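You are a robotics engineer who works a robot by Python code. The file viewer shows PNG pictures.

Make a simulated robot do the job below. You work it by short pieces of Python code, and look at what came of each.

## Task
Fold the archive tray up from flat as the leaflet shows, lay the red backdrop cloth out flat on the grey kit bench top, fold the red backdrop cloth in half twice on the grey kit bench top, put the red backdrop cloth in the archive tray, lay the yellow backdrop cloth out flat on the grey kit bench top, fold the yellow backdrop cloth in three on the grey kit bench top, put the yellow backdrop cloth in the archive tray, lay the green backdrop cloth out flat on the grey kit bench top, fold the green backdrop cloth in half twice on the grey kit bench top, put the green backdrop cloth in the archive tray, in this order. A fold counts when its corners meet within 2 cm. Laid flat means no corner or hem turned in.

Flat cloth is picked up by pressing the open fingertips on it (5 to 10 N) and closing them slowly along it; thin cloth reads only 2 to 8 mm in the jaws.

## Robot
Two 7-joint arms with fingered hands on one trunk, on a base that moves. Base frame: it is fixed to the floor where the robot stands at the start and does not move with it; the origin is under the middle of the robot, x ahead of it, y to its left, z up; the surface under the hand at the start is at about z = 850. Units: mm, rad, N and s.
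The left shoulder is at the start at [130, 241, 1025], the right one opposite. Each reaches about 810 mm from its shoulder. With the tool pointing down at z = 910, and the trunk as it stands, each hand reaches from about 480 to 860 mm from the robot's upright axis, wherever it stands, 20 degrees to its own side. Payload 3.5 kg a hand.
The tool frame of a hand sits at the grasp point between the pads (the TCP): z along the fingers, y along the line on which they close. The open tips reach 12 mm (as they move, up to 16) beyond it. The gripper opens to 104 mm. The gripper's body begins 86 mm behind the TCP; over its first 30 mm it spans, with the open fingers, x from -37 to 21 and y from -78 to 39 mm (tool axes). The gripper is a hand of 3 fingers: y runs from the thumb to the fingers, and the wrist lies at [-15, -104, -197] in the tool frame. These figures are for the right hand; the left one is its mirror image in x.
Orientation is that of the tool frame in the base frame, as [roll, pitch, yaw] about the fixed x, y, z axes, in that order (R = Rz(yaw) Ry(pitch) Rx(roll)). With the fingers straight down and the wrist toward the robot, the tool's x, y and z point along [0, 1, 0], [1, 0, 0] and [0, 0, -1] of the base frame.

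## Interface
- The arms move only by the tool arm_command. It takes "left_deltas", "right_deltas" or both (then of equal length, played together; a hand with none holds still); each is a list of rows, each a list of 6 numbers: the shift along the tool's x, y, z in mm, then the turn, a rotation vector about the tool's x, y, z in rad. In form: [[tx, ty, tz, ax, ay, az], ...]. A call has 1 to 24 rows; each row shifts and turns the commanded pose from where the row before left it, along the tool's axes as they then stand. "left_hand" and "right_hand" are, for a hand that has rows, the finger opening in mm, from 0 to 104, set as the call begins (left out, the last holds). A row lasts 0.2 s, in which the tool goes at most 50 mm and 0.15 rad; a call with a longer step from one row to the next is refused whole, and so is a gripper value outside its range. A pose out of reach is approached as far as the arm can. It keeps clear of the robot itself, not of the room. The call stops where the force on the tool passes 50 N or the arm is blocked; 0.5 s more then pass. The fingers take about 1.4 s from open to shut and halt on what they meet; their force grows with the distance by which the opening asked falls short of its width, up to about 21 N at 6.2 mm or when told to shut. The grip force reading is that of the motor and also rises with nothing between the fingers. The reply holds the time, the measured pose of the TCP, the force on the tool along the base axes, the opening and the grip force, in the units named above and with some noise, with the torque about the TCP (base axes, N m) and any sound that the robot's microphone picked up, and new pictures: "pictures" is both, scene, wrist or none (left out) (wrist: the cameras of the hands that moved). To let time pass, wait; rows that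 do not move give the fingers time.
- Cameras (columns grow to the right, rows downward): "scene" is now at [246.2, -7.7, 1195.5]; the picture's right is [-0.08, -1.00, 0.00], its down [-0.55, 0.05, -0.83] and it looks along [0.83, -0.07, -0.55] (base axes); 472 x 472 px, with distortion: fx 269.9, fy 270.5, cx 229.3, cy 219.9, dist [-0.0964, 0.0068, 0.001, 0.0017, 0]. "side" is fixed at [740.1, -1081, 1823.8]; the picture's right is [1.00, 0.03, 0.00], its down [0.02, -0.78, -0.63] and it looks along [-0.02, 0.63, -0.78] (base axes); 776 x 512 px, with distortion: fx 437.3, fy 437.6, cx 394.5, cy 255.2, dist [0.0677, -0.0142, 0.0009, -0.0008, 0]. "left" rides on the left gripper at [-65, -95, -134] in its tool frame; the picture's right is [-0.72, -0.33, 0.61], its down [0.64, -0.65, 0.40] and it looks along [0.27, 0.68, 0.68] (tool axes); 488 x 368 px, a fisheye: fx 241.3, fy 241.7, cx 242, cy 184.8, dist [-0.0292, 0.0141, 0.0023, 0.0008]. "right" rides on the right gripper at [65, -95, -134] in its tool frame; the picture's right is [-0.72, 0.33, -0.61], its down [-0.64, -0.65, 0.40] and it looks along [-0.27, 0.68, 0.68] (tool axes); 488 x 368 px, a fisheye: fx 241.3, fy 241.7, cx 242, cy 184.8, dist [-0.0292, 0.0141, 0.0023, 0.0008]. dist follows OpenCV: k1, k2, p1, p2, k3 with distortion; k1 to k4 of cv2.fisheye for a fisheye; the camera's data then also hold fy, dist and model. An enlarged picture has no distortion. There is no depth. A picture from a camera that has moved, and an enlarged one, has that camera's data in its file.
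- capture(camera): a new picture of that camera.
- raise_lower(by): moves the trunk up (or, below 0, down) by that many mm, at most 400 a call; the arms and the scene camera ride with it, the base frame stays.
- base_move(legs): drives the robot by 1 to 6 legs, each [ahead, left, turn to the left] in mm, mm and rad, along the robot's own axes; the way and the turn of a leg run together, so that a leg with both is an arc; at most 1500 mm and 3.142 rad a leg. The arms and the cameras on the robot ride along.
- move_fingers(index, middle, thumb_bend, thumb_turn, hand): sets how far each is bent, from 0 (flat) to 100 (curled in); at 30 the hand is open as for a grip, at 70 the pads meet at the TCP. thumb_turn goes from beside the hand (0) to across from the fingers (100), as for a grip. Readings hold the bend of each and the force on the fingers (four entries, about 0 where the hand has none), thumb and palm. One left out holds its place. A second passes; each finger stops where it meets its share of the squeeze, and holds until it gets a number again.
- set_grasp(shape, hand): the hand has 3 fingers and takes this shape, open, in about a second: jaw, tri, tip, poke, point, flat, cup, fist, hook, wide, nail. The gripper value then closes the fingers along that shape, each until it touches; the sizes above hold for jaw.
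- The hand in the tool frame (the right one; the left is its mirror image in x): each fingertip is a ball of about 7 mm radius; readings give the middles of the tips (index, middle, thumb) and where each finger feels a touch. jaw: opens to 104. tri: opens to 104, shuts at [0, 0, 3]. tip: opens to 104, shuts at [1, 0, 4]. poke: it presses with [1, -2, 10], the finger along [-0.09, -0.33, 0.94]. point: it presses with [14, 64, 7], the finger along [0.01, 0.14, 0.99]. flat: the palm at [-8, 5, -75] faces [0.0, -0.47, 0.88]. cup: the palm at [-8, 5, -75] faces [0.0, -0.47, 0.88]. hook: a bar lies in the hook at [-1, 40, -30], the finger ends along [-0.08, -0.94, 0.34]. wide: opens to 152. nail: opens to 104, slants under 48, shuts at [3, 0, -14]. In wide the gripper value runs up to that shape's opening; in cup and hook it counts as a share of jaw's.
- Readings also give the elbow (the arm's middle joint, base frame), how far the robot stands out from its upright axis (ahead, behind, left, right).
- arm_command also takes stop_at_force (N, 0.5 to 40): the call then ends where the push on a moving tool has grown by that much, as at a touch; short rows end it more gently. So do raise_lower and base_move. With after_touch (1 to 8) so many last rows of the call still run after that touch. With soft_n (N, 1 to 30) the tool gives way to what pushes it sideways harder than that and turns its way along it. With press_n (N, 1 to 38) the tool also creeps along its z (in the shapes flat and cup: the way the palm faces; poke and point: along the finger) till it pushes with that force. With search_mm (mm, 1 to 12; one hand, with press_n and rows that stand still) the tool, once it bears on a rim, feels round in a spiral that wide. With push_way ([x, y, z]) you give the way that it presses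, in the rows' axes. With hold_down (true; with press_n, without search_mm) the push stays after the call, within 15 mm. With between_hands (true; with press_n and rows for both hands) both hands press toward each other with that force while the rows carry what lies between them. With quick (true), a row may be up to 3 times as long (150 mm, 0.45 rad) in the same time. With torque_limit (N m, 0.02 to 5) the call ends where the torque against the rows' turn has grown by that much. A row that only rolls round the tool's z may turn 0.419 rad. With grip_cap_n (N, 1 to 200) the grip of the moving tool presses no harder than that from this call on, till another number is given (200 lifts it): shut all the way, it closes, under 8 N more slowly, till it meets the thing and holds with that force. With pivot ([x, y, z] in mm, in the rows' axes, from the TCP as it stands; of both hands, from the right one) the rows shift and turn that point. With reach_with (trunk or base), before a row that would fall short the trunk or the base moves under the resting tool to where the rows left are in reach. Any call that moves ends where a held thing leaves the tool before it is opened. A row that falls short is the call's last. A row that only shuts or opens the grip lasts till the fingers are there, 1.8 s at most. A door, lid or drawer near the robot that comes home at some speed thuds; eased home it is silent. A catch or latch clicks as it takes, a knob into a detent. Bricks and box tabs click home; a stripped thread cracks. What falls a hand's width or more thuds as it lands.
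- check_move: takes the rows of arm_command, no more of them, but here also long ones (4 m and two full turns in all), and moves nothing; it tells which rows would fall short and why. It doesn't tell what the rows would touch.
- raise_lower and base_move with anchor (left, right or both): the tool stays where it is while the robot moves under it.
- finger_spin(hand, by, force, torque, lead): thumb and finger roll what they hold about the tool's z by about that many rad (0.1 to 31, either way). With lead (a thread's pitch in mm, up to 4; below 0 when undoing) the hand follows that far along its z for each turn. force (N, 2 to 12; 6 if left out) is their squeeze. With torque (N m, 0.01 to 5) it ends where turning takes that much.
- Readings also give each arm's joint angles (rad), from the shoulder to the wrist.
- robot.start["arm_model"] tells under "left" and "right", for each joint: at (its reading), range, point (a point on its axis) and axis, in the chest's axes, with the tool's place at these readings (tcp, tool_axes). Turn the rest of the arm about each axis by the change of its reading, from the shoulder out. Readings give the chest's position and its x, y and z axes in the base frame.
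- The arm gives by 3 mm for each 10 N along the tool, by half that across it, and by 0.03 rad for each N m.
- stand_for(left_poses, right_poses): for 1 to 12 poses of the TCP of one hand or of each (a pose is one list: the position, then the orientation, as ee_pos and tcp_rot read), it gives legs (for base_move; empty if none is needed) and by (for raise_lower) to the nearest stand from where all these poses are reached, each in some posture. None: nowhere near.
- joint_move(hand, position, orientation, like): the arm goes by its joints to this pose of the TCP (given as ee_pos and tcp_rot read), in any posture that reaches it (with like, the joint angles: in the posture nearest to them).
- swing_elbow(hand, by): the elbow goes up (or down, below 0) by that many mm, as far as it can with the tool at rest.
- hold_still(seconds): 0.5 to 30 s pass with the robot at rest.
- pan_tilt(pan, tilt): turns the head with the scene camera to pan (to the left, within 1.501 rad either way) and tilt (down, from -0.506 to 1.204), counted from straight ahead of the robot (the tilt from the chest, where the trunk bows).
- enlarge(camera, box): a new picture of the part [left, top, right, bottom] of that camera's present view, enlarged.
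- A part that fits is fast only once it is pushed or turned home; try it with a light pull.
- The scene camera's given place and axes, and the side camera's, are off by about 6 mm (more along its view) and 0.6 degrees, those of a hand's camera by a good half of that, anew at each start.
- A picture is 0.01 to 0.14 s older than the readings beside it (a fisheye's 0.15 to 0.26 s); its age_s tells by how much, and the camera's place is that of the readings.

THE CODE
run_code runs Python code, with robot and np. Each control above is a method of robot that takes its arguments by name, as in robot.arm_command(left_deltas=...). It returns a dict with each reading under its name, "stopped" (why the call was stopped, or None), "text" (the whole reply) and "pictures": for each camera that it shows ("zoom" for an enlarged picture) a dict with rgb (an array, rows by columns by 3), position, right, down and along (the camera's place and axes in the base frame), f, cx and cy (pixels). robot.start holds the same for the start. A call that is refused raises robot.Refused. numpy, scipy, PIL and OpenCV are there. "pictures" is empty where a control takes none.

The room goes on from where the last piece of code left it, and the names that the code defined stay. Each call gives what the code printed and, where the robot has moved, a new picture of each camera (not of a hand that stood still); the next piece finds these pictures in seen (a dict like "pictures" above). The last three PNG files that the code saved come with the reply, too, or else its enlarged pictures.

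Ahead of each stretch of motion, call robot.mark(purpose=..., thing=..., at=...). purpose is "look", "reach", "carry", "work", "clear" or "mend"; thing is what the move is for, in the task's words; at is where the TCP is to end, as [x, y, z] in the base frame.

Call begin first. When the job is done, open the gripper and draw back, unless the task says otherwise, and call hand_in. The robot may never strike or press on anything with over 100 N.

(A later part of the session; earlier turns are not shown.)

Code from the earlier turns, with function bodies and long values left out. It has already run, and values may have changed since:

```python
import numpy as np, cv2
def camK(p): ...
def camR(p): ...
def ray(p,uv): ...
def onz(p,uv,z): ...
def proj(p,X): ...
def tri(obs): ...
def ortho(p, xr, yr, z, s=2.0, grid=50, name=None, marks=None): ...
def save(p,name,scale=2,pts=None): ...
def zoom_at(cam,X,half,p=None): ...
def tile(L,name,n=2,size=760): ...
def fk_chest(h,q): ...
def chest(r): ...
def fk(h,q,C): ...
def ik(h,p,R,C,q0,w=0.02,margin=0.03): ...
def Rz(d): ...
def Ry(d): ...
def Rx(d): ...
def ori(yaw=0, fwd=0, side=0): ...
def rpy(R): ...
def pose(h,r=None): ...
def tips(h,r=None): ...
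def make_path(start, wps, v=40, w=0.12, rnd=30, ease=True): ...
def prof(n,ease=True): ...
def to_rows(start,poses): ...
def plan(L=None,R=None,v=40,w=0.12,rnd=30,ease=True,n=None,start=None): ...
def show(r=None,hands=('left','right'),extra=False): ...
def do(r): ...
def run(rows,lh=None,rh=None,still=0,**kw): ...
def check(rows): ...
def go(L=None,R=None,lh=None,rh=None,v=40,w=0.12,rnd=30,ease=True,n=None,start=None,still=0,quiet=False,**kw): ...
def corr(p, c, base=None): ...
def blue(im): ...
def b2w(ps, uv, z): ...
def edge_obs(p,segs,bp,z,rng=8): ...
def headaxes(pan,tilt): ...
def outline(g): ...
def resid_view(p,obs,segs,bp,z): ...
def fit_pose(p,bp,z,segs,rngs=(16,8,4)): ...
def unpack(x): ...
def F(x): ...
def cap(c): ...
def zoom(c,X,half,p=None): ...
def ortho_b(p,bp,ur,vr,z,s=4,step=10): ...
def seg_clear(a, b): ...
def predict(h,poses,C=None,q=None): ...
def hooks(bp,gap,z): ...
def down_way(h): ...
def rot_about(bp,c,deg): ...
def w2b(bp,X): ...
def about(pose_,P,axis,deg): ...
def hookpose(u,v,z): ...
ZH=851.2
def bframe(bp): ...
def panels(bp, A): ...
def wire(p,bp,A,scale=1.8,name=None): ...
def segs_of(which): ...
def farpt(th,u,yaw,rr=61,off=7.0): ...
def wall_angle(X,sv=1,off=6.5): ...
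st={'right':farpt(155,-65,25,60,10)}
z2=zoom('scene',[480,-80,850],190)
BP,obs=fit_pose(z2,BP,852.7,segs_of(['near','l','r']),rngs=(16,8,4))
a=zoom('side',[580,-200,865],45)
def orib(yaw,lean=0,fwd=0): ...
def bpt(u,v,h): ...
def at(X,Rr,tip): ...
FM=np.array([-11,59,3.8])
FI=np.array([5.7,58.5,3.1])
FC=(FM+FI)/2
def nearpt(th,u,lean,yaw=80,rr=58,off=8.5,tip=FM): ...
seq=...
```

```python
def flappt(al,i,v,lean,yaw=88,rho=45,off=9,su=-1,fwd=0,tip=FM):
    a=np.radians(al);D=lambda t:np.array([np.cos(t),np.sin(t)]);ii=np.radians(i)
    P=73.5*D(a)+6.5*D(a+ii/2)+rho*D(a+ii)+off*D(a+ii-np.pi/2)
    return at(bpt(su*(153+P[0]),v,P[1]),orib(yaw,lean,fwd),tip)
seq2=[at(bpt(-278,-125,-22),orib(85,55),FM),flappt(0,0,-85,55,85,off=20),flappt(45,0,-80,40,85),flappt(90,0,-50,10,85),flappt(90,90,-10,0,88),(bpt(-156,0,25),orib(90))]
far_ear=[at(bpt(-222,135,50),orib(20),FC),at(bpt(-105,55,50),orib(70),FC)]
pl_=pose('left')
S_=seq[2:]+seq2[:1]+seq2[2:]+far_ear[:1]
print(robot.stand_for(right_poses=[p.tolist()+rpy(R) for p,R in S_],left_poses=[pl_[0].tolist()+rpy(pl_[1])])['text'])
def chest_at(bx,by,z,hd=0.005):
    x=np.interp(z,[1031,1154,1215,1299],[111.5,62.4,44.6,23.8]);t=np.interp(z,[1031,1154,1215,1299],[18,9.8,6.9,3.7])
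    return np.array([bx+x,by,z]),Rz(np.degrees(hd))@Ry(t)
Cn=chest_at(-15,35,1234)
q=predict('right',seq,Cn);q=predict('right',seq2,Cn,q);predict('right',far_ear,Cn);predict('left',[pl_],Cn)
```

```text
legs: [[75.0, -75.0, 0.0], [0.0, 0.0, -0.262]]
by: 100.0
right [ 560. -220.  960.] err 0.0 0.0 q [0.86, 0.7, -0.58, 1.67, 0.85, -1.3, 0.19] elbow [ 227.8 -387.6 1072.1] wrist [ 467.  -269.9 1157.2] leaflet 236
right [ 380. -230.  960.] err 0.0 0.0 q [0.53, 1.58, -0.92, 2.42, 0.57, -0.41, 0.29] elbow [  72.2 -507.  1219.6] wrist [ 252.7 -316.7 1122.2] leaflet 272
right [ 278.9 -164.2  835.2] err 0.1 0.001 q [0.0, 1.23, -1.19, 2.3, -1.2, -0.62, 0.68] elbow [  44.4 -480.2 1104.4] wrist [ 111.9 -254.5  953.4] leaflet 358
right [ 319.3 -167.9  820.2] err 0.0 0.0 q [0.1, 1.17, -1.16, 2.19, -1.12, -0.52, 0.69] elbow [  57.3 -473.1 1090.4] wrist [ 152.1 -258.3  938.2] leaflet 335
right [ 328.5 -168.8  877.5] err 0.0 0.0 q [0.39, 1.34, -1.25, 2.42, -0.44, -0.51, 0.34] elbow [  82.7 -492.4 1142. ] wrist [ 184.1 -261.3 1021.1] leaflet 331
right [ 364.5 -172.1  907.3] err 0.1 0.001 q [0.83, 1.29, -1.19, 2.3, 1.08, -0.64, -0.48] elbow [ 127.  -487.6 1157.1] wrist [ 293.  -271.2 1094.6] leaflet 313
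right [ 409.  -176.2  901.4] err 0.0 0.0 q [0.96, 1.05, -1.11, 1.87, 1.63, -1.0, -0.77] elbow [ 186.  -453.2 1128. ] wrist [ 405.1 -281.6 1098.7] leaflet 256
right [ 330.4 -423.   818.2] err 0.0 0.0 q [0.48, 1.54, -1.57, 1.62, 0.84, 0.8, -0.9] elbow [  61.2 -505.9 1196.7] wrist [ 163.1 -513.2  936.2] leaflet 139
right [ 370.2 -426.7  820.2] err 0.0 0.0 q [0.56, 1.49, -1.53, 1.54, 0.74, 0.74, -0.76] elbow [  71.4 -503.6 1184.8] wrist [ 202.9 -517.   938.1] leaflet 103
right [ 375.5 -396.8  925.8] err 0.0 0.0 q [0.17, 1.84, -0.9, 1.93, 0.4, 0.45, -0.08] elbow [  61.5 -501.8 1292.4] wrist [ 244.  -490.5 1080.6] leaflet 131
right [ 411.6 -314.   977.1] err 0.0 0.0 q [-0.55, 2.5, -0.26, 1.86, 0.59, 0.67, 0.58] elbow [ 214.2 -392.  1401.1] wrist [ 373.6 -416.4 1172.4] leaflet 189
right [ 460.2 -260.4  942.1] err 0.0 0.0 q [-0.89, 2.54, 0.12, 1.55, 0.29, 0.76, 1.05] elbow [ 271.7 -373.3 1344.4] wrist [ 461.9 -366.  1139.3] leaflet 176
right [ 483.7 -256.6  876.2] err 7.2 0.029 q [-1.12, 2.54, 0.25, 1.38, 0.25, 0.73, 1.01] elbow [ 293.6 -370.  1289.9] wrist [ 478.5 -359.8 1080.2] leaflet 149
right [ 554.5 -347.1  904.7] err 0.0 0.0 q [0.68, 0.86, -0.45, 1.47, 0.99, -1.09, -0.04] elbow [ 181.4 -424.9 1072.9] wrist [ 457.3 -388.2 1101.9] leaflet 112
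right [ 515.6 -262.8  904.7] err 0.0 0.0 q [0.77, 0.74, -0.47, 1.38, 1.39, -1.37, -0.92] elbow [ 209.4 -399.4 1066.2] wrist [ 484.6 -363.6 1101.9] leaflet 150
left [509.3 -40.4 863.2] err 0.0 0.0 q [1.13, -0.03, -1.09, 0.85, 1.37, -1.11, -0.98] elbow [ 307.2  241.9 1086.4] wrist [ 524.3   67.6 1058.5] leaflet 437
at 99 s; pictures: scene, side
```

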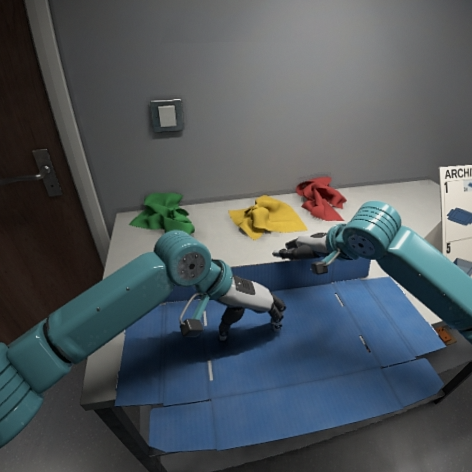

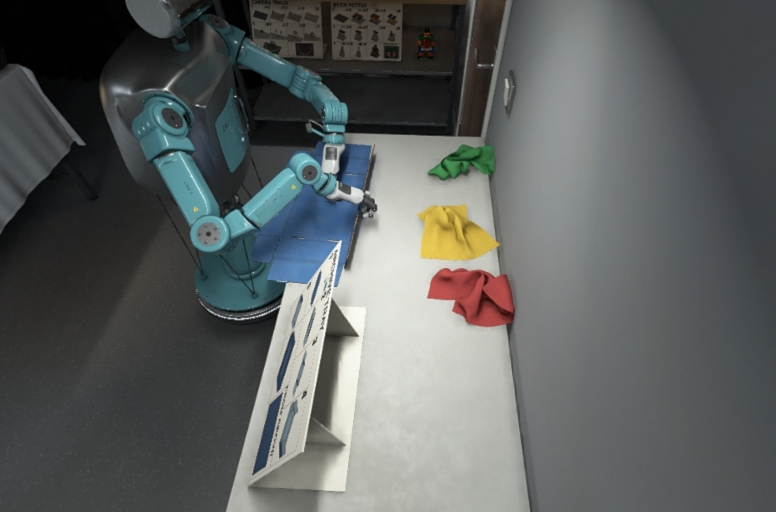

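```python
robot.mark(purpose='clear',thing='archive tray',at=[590,-215,935])
pR,RR=pose('right');pL,RL=pose('left')
r=go(L=[(pL+[0,0,7],RL)],R=[(pR+[10,-3,10],RR),(pR+[5,-25,45],RR)],v=20,rnd=6)
robot.mark(purpose='reach',thing='archive tray',at=[319,-168,820])
r=do(robot.base_move(legs=[[-60,-55,0]],anchor='left'));show()
r=do(robot.raise_lower(by=80,anchor='both'));show(extra=True);print(r['chest position'])
r=do(robot.set_grasp(shape='jaw',hand='right'))
z2=zoom('scene',[480,-80,850],170);BP,obs=fit_pose(z2,BP,852.7,segs_of(['near','l','r']),rngs=(16,8,4));print(BP,len(obs))
seq=[(np.array([400,-240,950.]),orib(55,20)),at(bpt(-35,-205,25),orib(80,50),FM),at(bpt(-25,-192,-15),orib(85,55),FM),nearpt(0,-25,55,85,off=22),nearpt(45,-25,45,85),nearpt(90,-25,20,85),nearpt(136,-25,0,85)]
print(check(plan(R=seq)))
a=zoom('side',[580,-200,865],45);wire(a,BP,{'far':74},name='a.png')
```

```text
t 99.7 stopped: None base [45.0, 90.2, 0.005]
  left [509.1 -37.8 864.8] z [ 0. -0. -1.] y [-0. -1.  0.] F [-1.8, -0.7, 22.1] w 90.6 g 0.1 ff [0.0, 12.6, 0.1, 0.0, 8.1, 0.0]
  right [ 595.  -213.3  933.2] z [ 0.  0. -1.] y [1.  0.1 0. ] F [0.0, -0.5, -0.5] w 39.7 g 0.1 ff [0.0, 0.0, 0.0, 0.1, 0.1, 0.0]
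   left_touch : [None, [8.2, 55.4, 13.8], [-2.8, -56.2, 9.3]]
   left joints allow a turn about the tool's z of : [0.873, -2.094]
   right joints allow a turn about the tool's z of : [2.618, -2.967]
t 102.7 stopped: None base [-16.7, 38.4, 0.001]
  left [510.5 -36.7 863.9] z [ 0. -0. -1.] y [-0. -1.  0.] F [-0.5, -1.0, 19.2] w 88.3 g 0.1 ff [0.0, 9.1, 0.0, 0.0, 10.3, 0.0]
  right [ 535.1 -268.5  933.6] z [ 0.  0. -1.] y [1.  0.1 0. ] F [-0.6, 0.7, -0.3] w 39.7 g 0.1 ff [0.0, 0.0, 0.0, 0.0, 0.0, 0.0]
   left_touch : [None, [7.8, 51.8, 11.6], [-4.1, -56.7, 10.6]]
t 104.6 stopped: None base [-16.7, 38.4, 0.001]
  left [511.9 -37.9 862.9] z [ 0. -0. -1.] y [-0. -1.  0.] F [0.9, 0.7, 4.0] w 88.9 g 0.0 ff [0.1, 3.1, 0.0, 0.0, 0.4, 0.1]
    q [1.141, -0.037, -1.096, 0.834, 1.384, -1.108, -0.981] elbow [307.3, 243.4, 1088.2] tips [[505.6, -89.6, 859.3], [522.0, -91.7, 859.3], [512.2, 15.0, 859.6]]
  right [ 535.9 -268.2  932.6] z [ 0.  0. -1.] y [1.  0.1 0. ] F [0.3, -0.2, -0.3] w 39.7 g 0.3 ff [0.0, 0.0, 0.0, 0.0, 0.1, 0.0]
    q [0.696, 0.808, -0.527, 1.772, 0.716, -1.276, 0.445] elbow [188.7, -410.3, 1062.7] tips [[567.5, -257.5, 949.9], [573.1, -275.1, 943.9], [580.1, -214.5, 975.5]]
   left_touch : [None, [7.2, 54.8, 12.0], [-0.1, -53.0, 10.4]]
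[23.7, 36.9, 1233.8]
[ 497.9 -101.2   -5.3] 52
every row is in reach
right fingertips at the last pose, as now bent (base frame): [[412.0, -118.0, 901.0], [429.0, -120.0, 900.0], [395.0, -232.0, 902.0]]
at 106 s; pictures: scene, right, side, a.png
```

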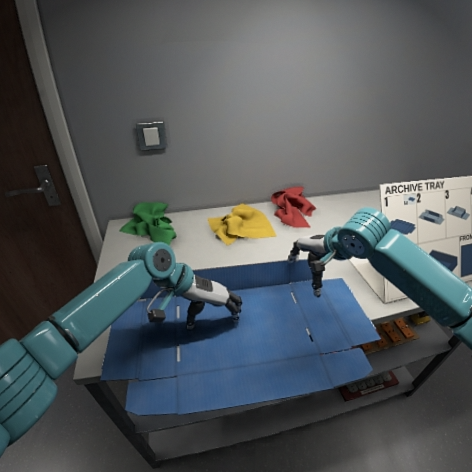

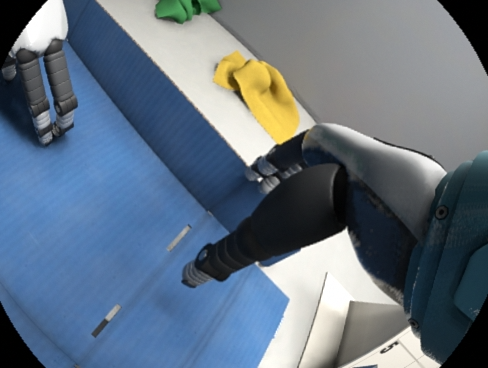

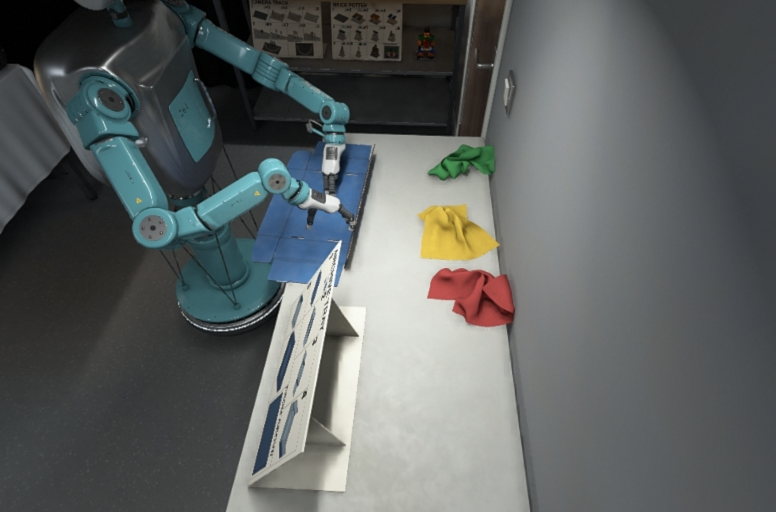

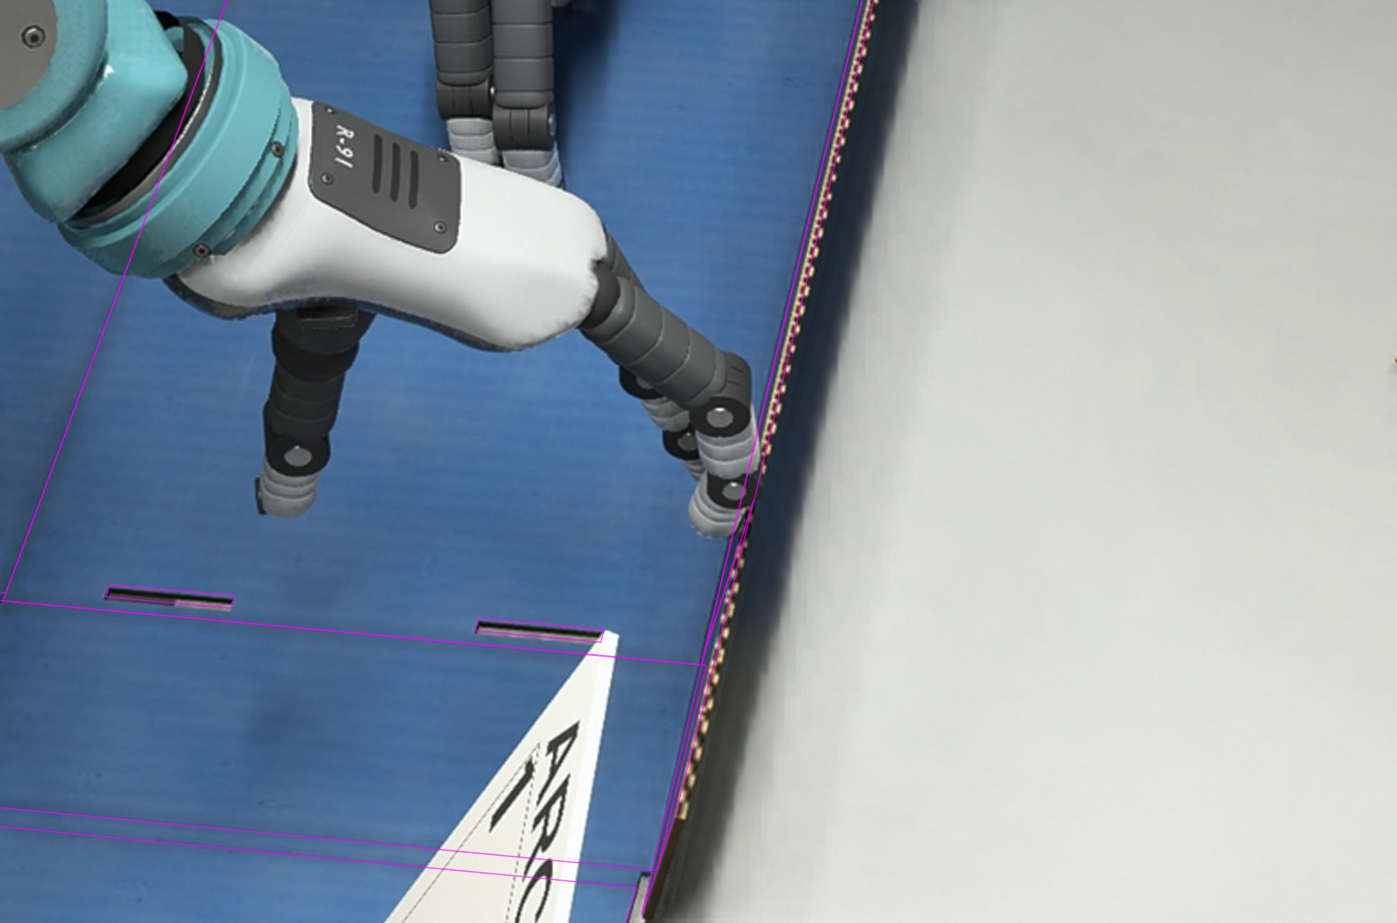

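```python
robot.mark(purpose='reach',thing='archive tray',at=seq[3][0].tolist())
r=go(R=seq[:4],rh=92,v=35,rnd=12);print(w2b(BP,tips('right')),tips('right')[:,2]-ZH,r['right_joint angles'],r['right_elbow'])
robot.mark(purpose='work',thing='archive tray',at=seq[-1][0].tolist())
r=run({'left':[[0]*6]*5},press_n=28,hold_down=True);show(hands=['left'])
a=zoom('side',[380,-170,865],45);wire(a,BP,{'far':74},name='a.png')
```

```text
t 109.6 stopped: None base [-16.7, 38.4, 0.001]
  right [ 319.7 -167.9  820. ] z [ 0.8 -0.1 -0.6] y [0.1 1.  0.1] F [-0.6, -0.2, -0.2] w 92.4 g 0.0 ff [0.1, 0.8, 0.0, 0.0, 0.0, 0.0]
   left_touch : [None, [7.2, 53.2, 11.2], None]
   right_touch : [None, [-18.0, 62.3, -19.8], None]
   right joints allow a turn about the tool's z of : [1.047, -3.142]
[[ -29.4 -168.6]
 [ -31.5 -159.9]
 [-136.  -172.1]] [-34.4 -20.6 -36.8] [-0.421, 0.93, -0.487, 2.189, -0.648, -0.208, 0.021] [-26.9, -438.5, 1052.1]
t 111.1 stopped: None base [-16.8, 38.5, 0.001]
  left [512.7 -40.3 863.5] z [ 0. -0. -1.] y [-0. -1.  0.] F [-2.9, 6.6, 28.6] w 86.5 g 0.3 ff [0.1, 18.8, 0.0, 0.0, 9.7, 0.1]
   left_mean force : [-1.02, 2.92, 21.57]
   left_still pressing with : 28
   left_touch : [None, [6.4, 49.7, 11.2], [-3.9, -60.7, 9.7]]
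   right_mean force : [-0.18, -0.01, -0.61]
   right_touch : [None, [-19.3, 62.4, -18.9], None]
   left joints allow a turn about the tool's z of : [0.175, -2.094]
at 111 s; pictures: scene, right, side, a.png
```

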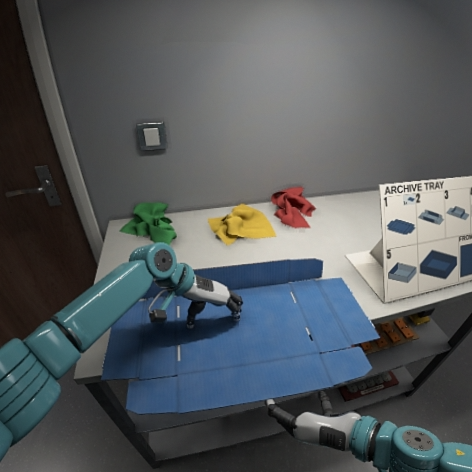

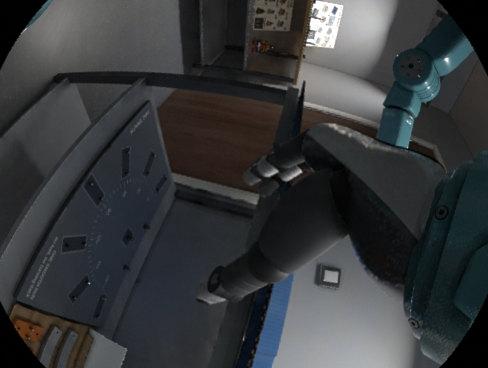

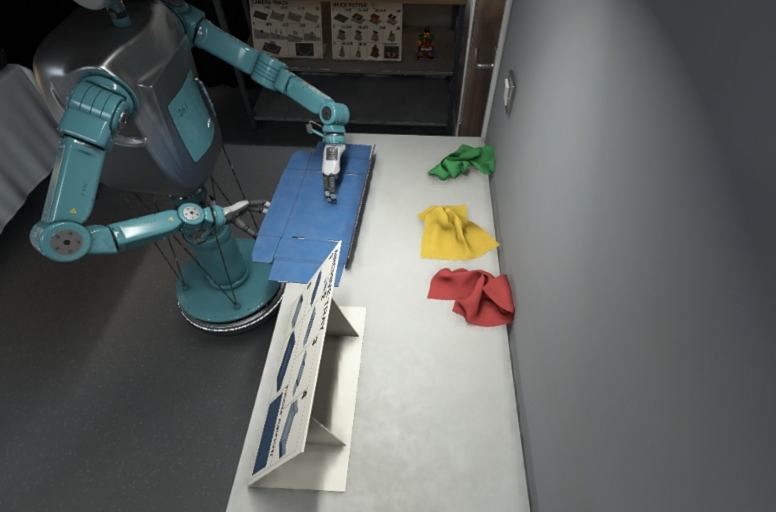

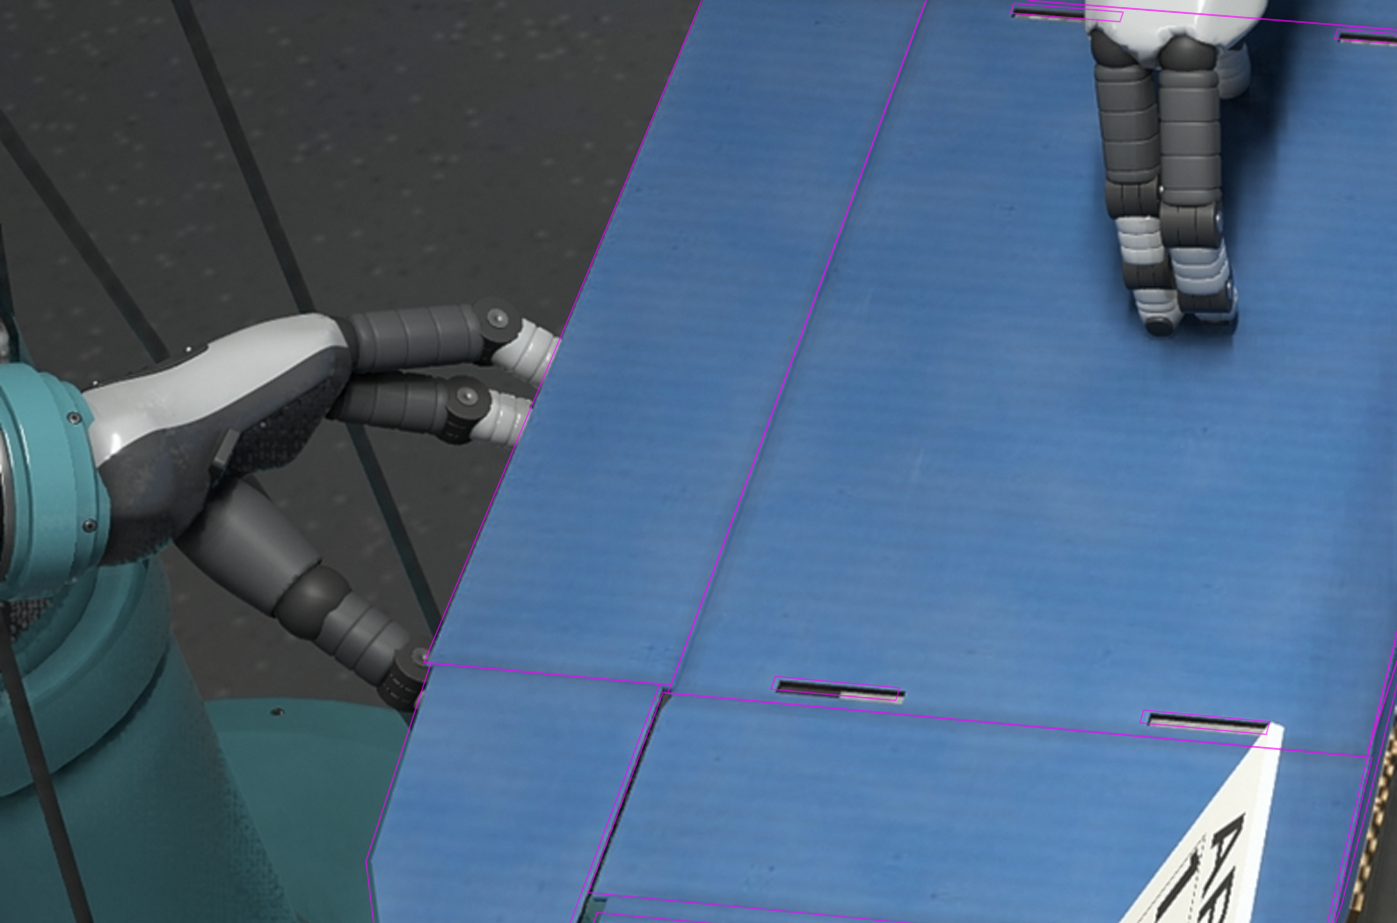

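```python
r=go(R=[nearpt(15,-25,55,85,55,15),nearpt(30,-25,53,85,56,10),nearpt(45,-25,48,85,57),nearpt(60,-25,43,85),nearpt(75,-25,37,85),nearpt(90,-25,30,85),nearpt(105,-25,24,85),nearpt(120,-25,18,85),nearpt(130,-25,15,85)],v=12,rnd=3,still=2);print(wall_angle(tips('right')[1],-1),r['right_fingertips'])
z2=zoom('scene',[480,-80,850],170);BP,obs=fit_pose(z2,BP,852.7,segs_of(['l','r']),rngs=(10,6,4));print(BP,len(obs),wall_angle(tips('right')[1],-1))
a=zoom('side',[440,-170,865],45);wire(a,BP,{'far':74,'near':128},name='a.png')
```

```text
t 114.9 stopped: None base [-16.7, 38.4, 0.001]
  right [ 401.6 -175.4  903. ] z [ 0.3 -0.  -1. ] y [0.2 1.  0. ] F [-4.4, -0.8, 1.1] w 91.9 g 0.0 ff [0.0, 3.9, 0.0, 0.1, 0.0, 0.0]
   left_mean force : [1.77, 0.88, 26.57]
   left_still pressing with : 28
   left_touch : [None, [7.0, 56.8, 10.9], [-2.9, -62.0, 9.0]]
   right_mean force : [-4.51, -0.72, 1.42]
   right_touch : [None, [-16.1, 56.5, 12.4], None]
   right joints allow a turn about the tool's z of : [2.793, -3.665]
124.7253761044104 [[5.8, 53.2, 4.0], [-11.9, 54.2, 3.9], [0.4, -53.4, 2.6]]
[ 502.  -103.5   -4.3] 16 120.88655177578771
at 115 s; pictures: scene, right, left, side, a.png
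```

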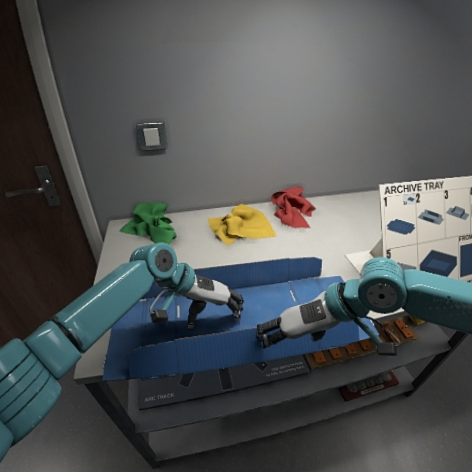

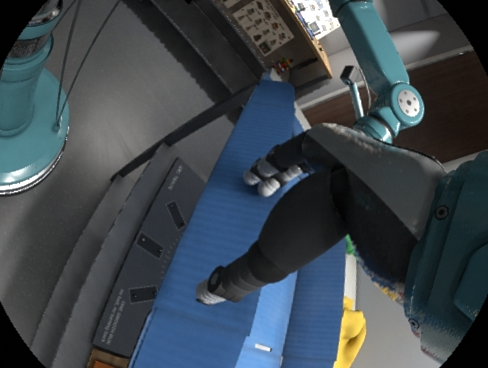

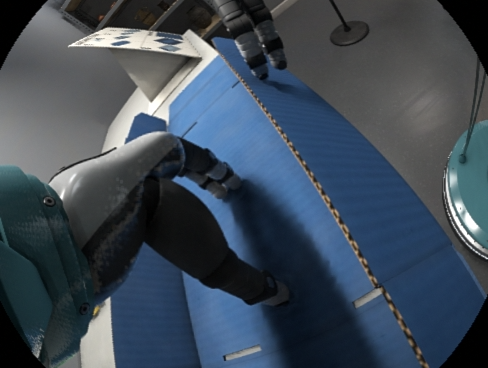

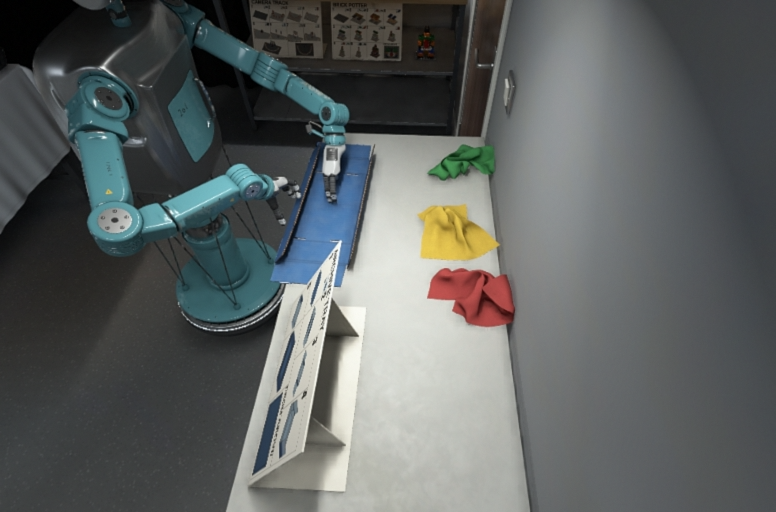

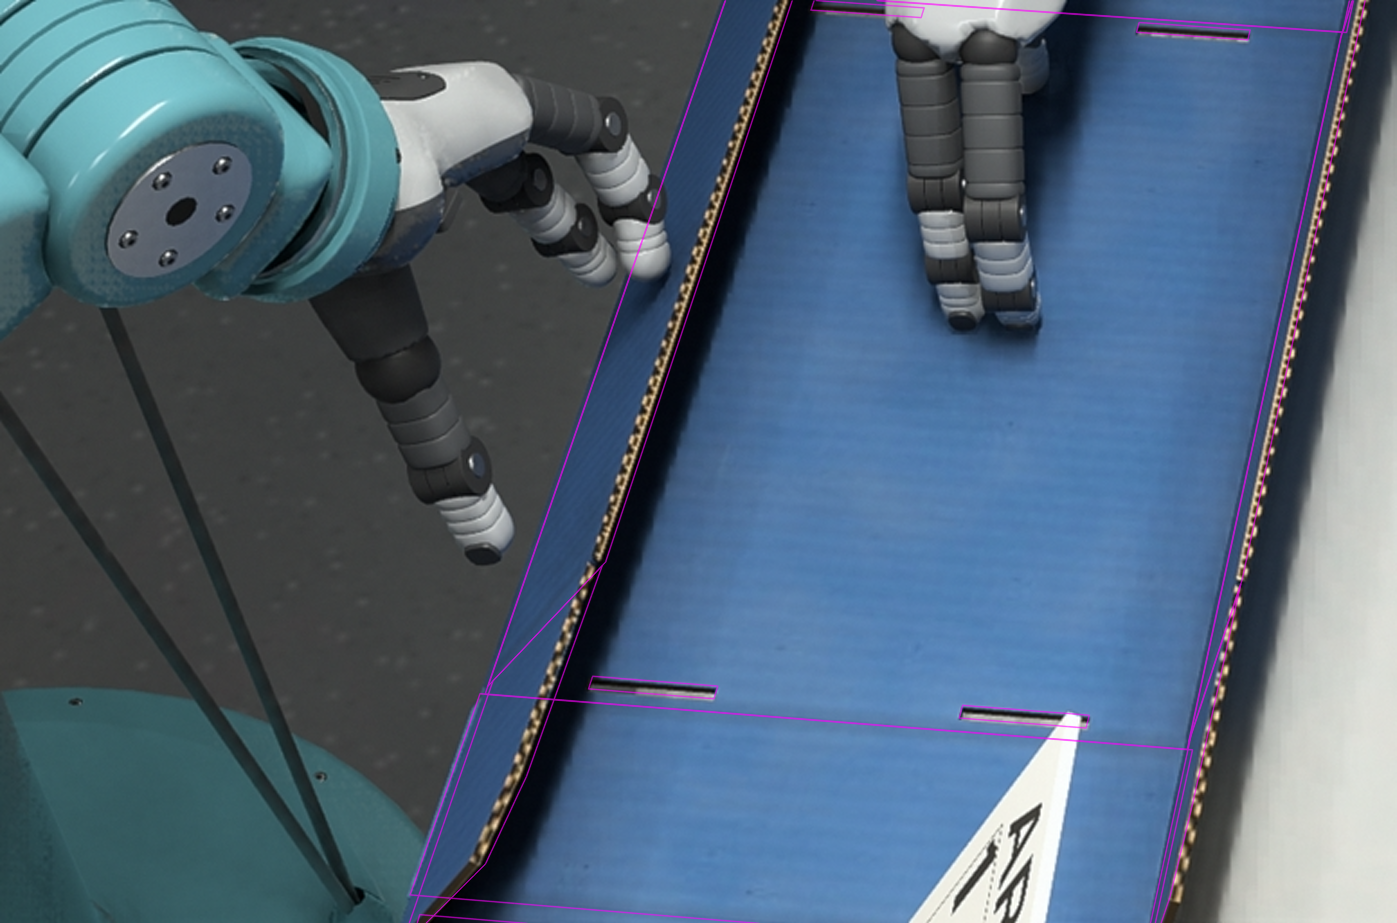

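```python
r=go(R=[nearpt(135,-25,15,85),nearpt(145,-25,15,85),nearpt(153,-25,15,85)],v=4,rnd=2,stop_at_force=8);print(wall_angle(tips('right')[1],-1,9))
for k in range(2):
    r=do(robot.hold_still(seconds=1.5));print(r['right_finger forces'],r.get('right_mean force'),r['right_contact_force'],wall_angle(tips('right')[1],-1,9))
a=zoom('side',[440,-170,865],45);wire(a,BP,{'far':74,'near':140},name='a.png')
```

```text
t 116.9 stopped: stopped in row 8 (right hand): the force on the tool changed by as much as was asked; the commanded pose now lies on the row's line, as far along as the tool got base [-16.7, 38.4, 0.001]
  right [ 412.  -176.6  899.7] z [ 0.3 -0.  -1. ] y [0.1 1.  0. ] F [-4.9, 1.9, 2.1] w 91.9 g 0.1 ff [0.0, 5.6, 0.0, 0.0, 0.1, 0.0]
   left_still pressing with : 28
   left_touch : [None, [6.8, 53.5, 12.0], [-2.6, -60.0, 8.7]]
   right_touch : [None, [-16.3, 53.7, 11.4], None]
   right joints allow a turn about the tool's z of : [2.793, -3.665]
   stopped in row 8 (right hand) : the force on the tool changed by as much as was asked; the commanded pose now lies on the row's line, as far along as the tool got
132.6719801606299
[0.0, 5.3, 0.1, 0.1, 0.1, 0.1] [-4.38, 2.15, 3.24] [-4.0, 2.7, 3.3] 134.82124840713928
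[0.0, 5.3, 0.0, 0.0, 0.0, 0.0] [-3.35, 2.14, 3.51] [-3.1, 2.3, 3.5] 134.77040691750702
at 120 s; pictures: scene, right, side, a.png
```

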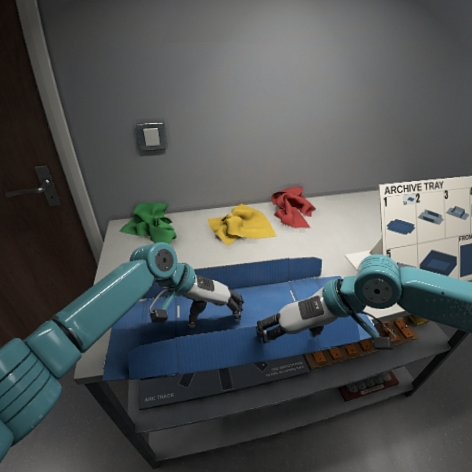

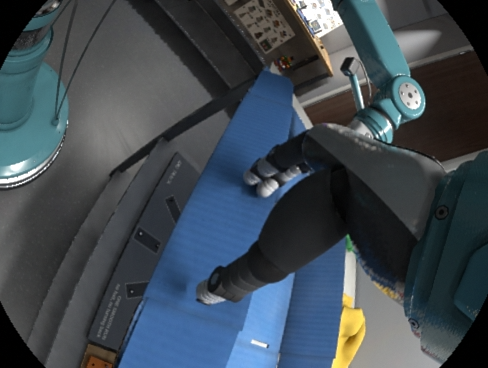

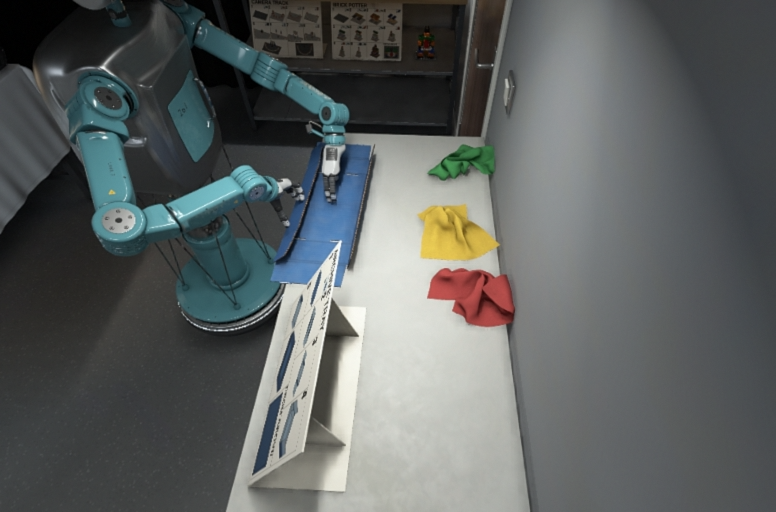

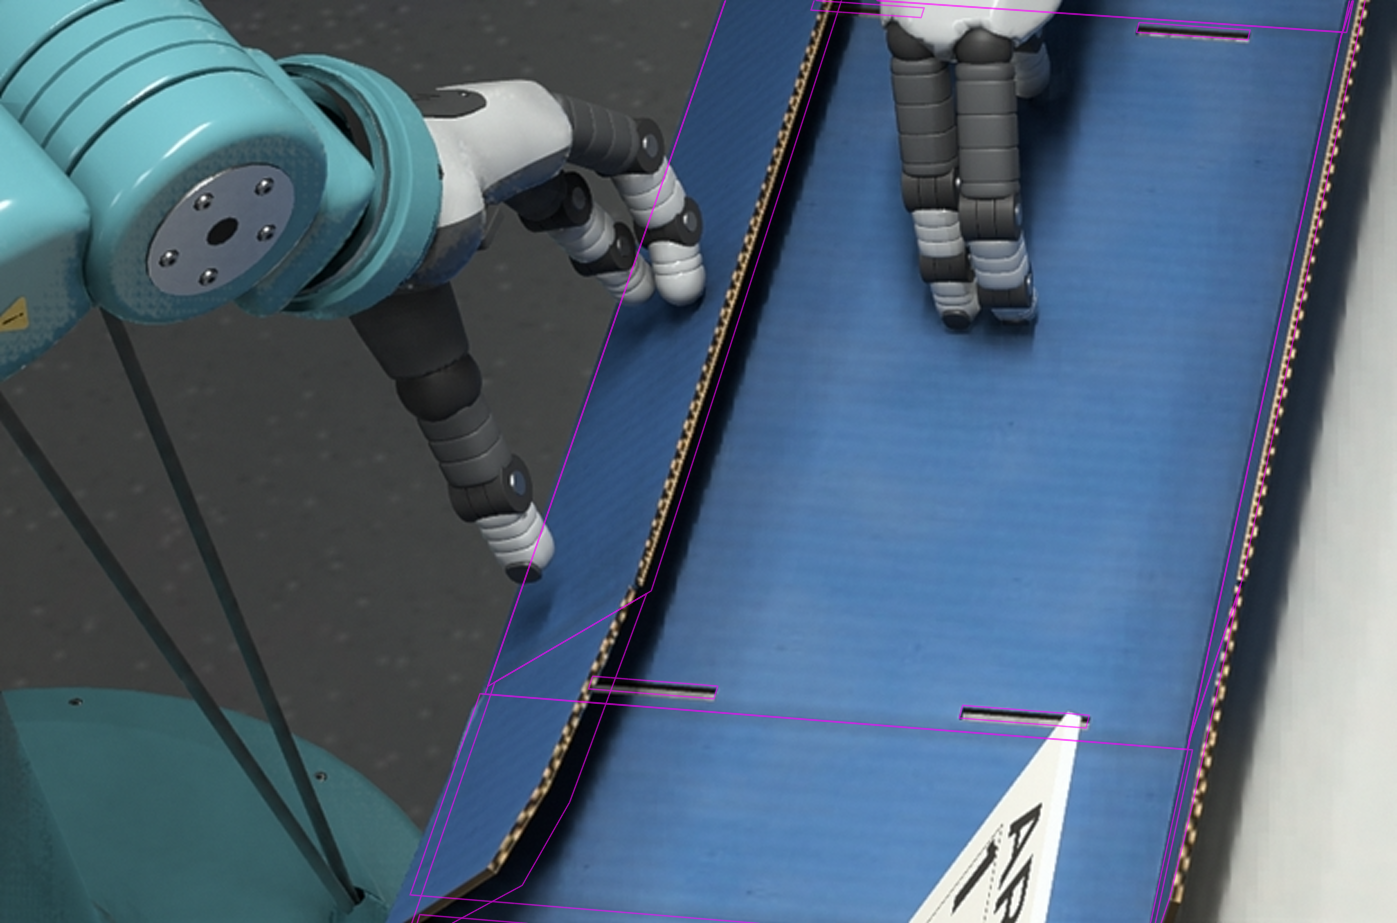

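```python
r=go(R=[nearpt(146,-25,15,85),nearpt(156,-25,15,85)],v=3,rnd=2,stop_at_force=14);print(wall_angle(tips('right')[1],-1,9))
a=zoom('side',[440,-170,865],45);wire(a,BP,{'far':74,'near':145},name='a.png')
r=go(R=[nearpt(125,-35,12,80),nearpt(105,-55,8,72),nearpt(85,-85,3,62,off=10),nearpt(62,-115,0,55,off=12)],v=16,rnd=3);print(wall_angle(tips('right')[1],-1,9))
z2=zoom('scene',[480,-80,850],170);BP,obs=fit_pose(z2,BP,852.7,segs_of(['l','r']),rngs=(10,6,4));print(BP,len(obs))
a=zoom('side',[480,-200,865],55);wire(a,BP,{'far':74,'near':74},name='b.png')
```

```text
t 121.8 stopped: stopped in row 7 (right hand): the force on the tool changed by as much as was asked; the commanded pose now lies on the row's line, as far along as the tool got base [-16.7, 38.4, 0.001]
  right [ 416.7 -177.9  898.1] z [ 0.3  0.  -1. ] y [0.1 1.  0.1] F [-5.0, -0.8, 3.7] w 92.2 g 0.0 ff [0.0, 6.5, 0.0, 0.1, 0.1, 0.1]
   left_still pressing with : 28
   left_touch : [None, [6.2, 53.2, 12.6], [-3.1, -60.6, 8.6]]
   right_touch : [None, [-15.6, 53.0, 12.9], None]
   right joints allow a turn about the tool's z of : [2.793, -3.665]
   stopped in row 7 (right hand) : the force on the tool changed by as much as was asked; the commanded pose now lies on the row's line, as far along as the tool got
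136.4523648092853
t 124.4 stopped: None base [-16.7, 38.4, 0.001]
  right [ 310.2 -245.6  899. ] z [-0. -0. -1.] y [ 0.6  0.8 -0. ] F [-0.6, 0.9, 0.8] w 92.8 g 0.0 ff [0.0, 0.1, 0.0, 0.0, 0.0, 0.0]
   left_still pressing with : 28
   left_touch : [None, [7.8, 54.2, 12.8], [-2.9, -59.7, 8.9]]
   right joints allow a turn about the tool's z of : [0.0, -3.665]
56.33529041174663
[ 502.2 -103.2   -4.3] 15
at 124 s; pictures: scene, right, side, a.png, b.png
```

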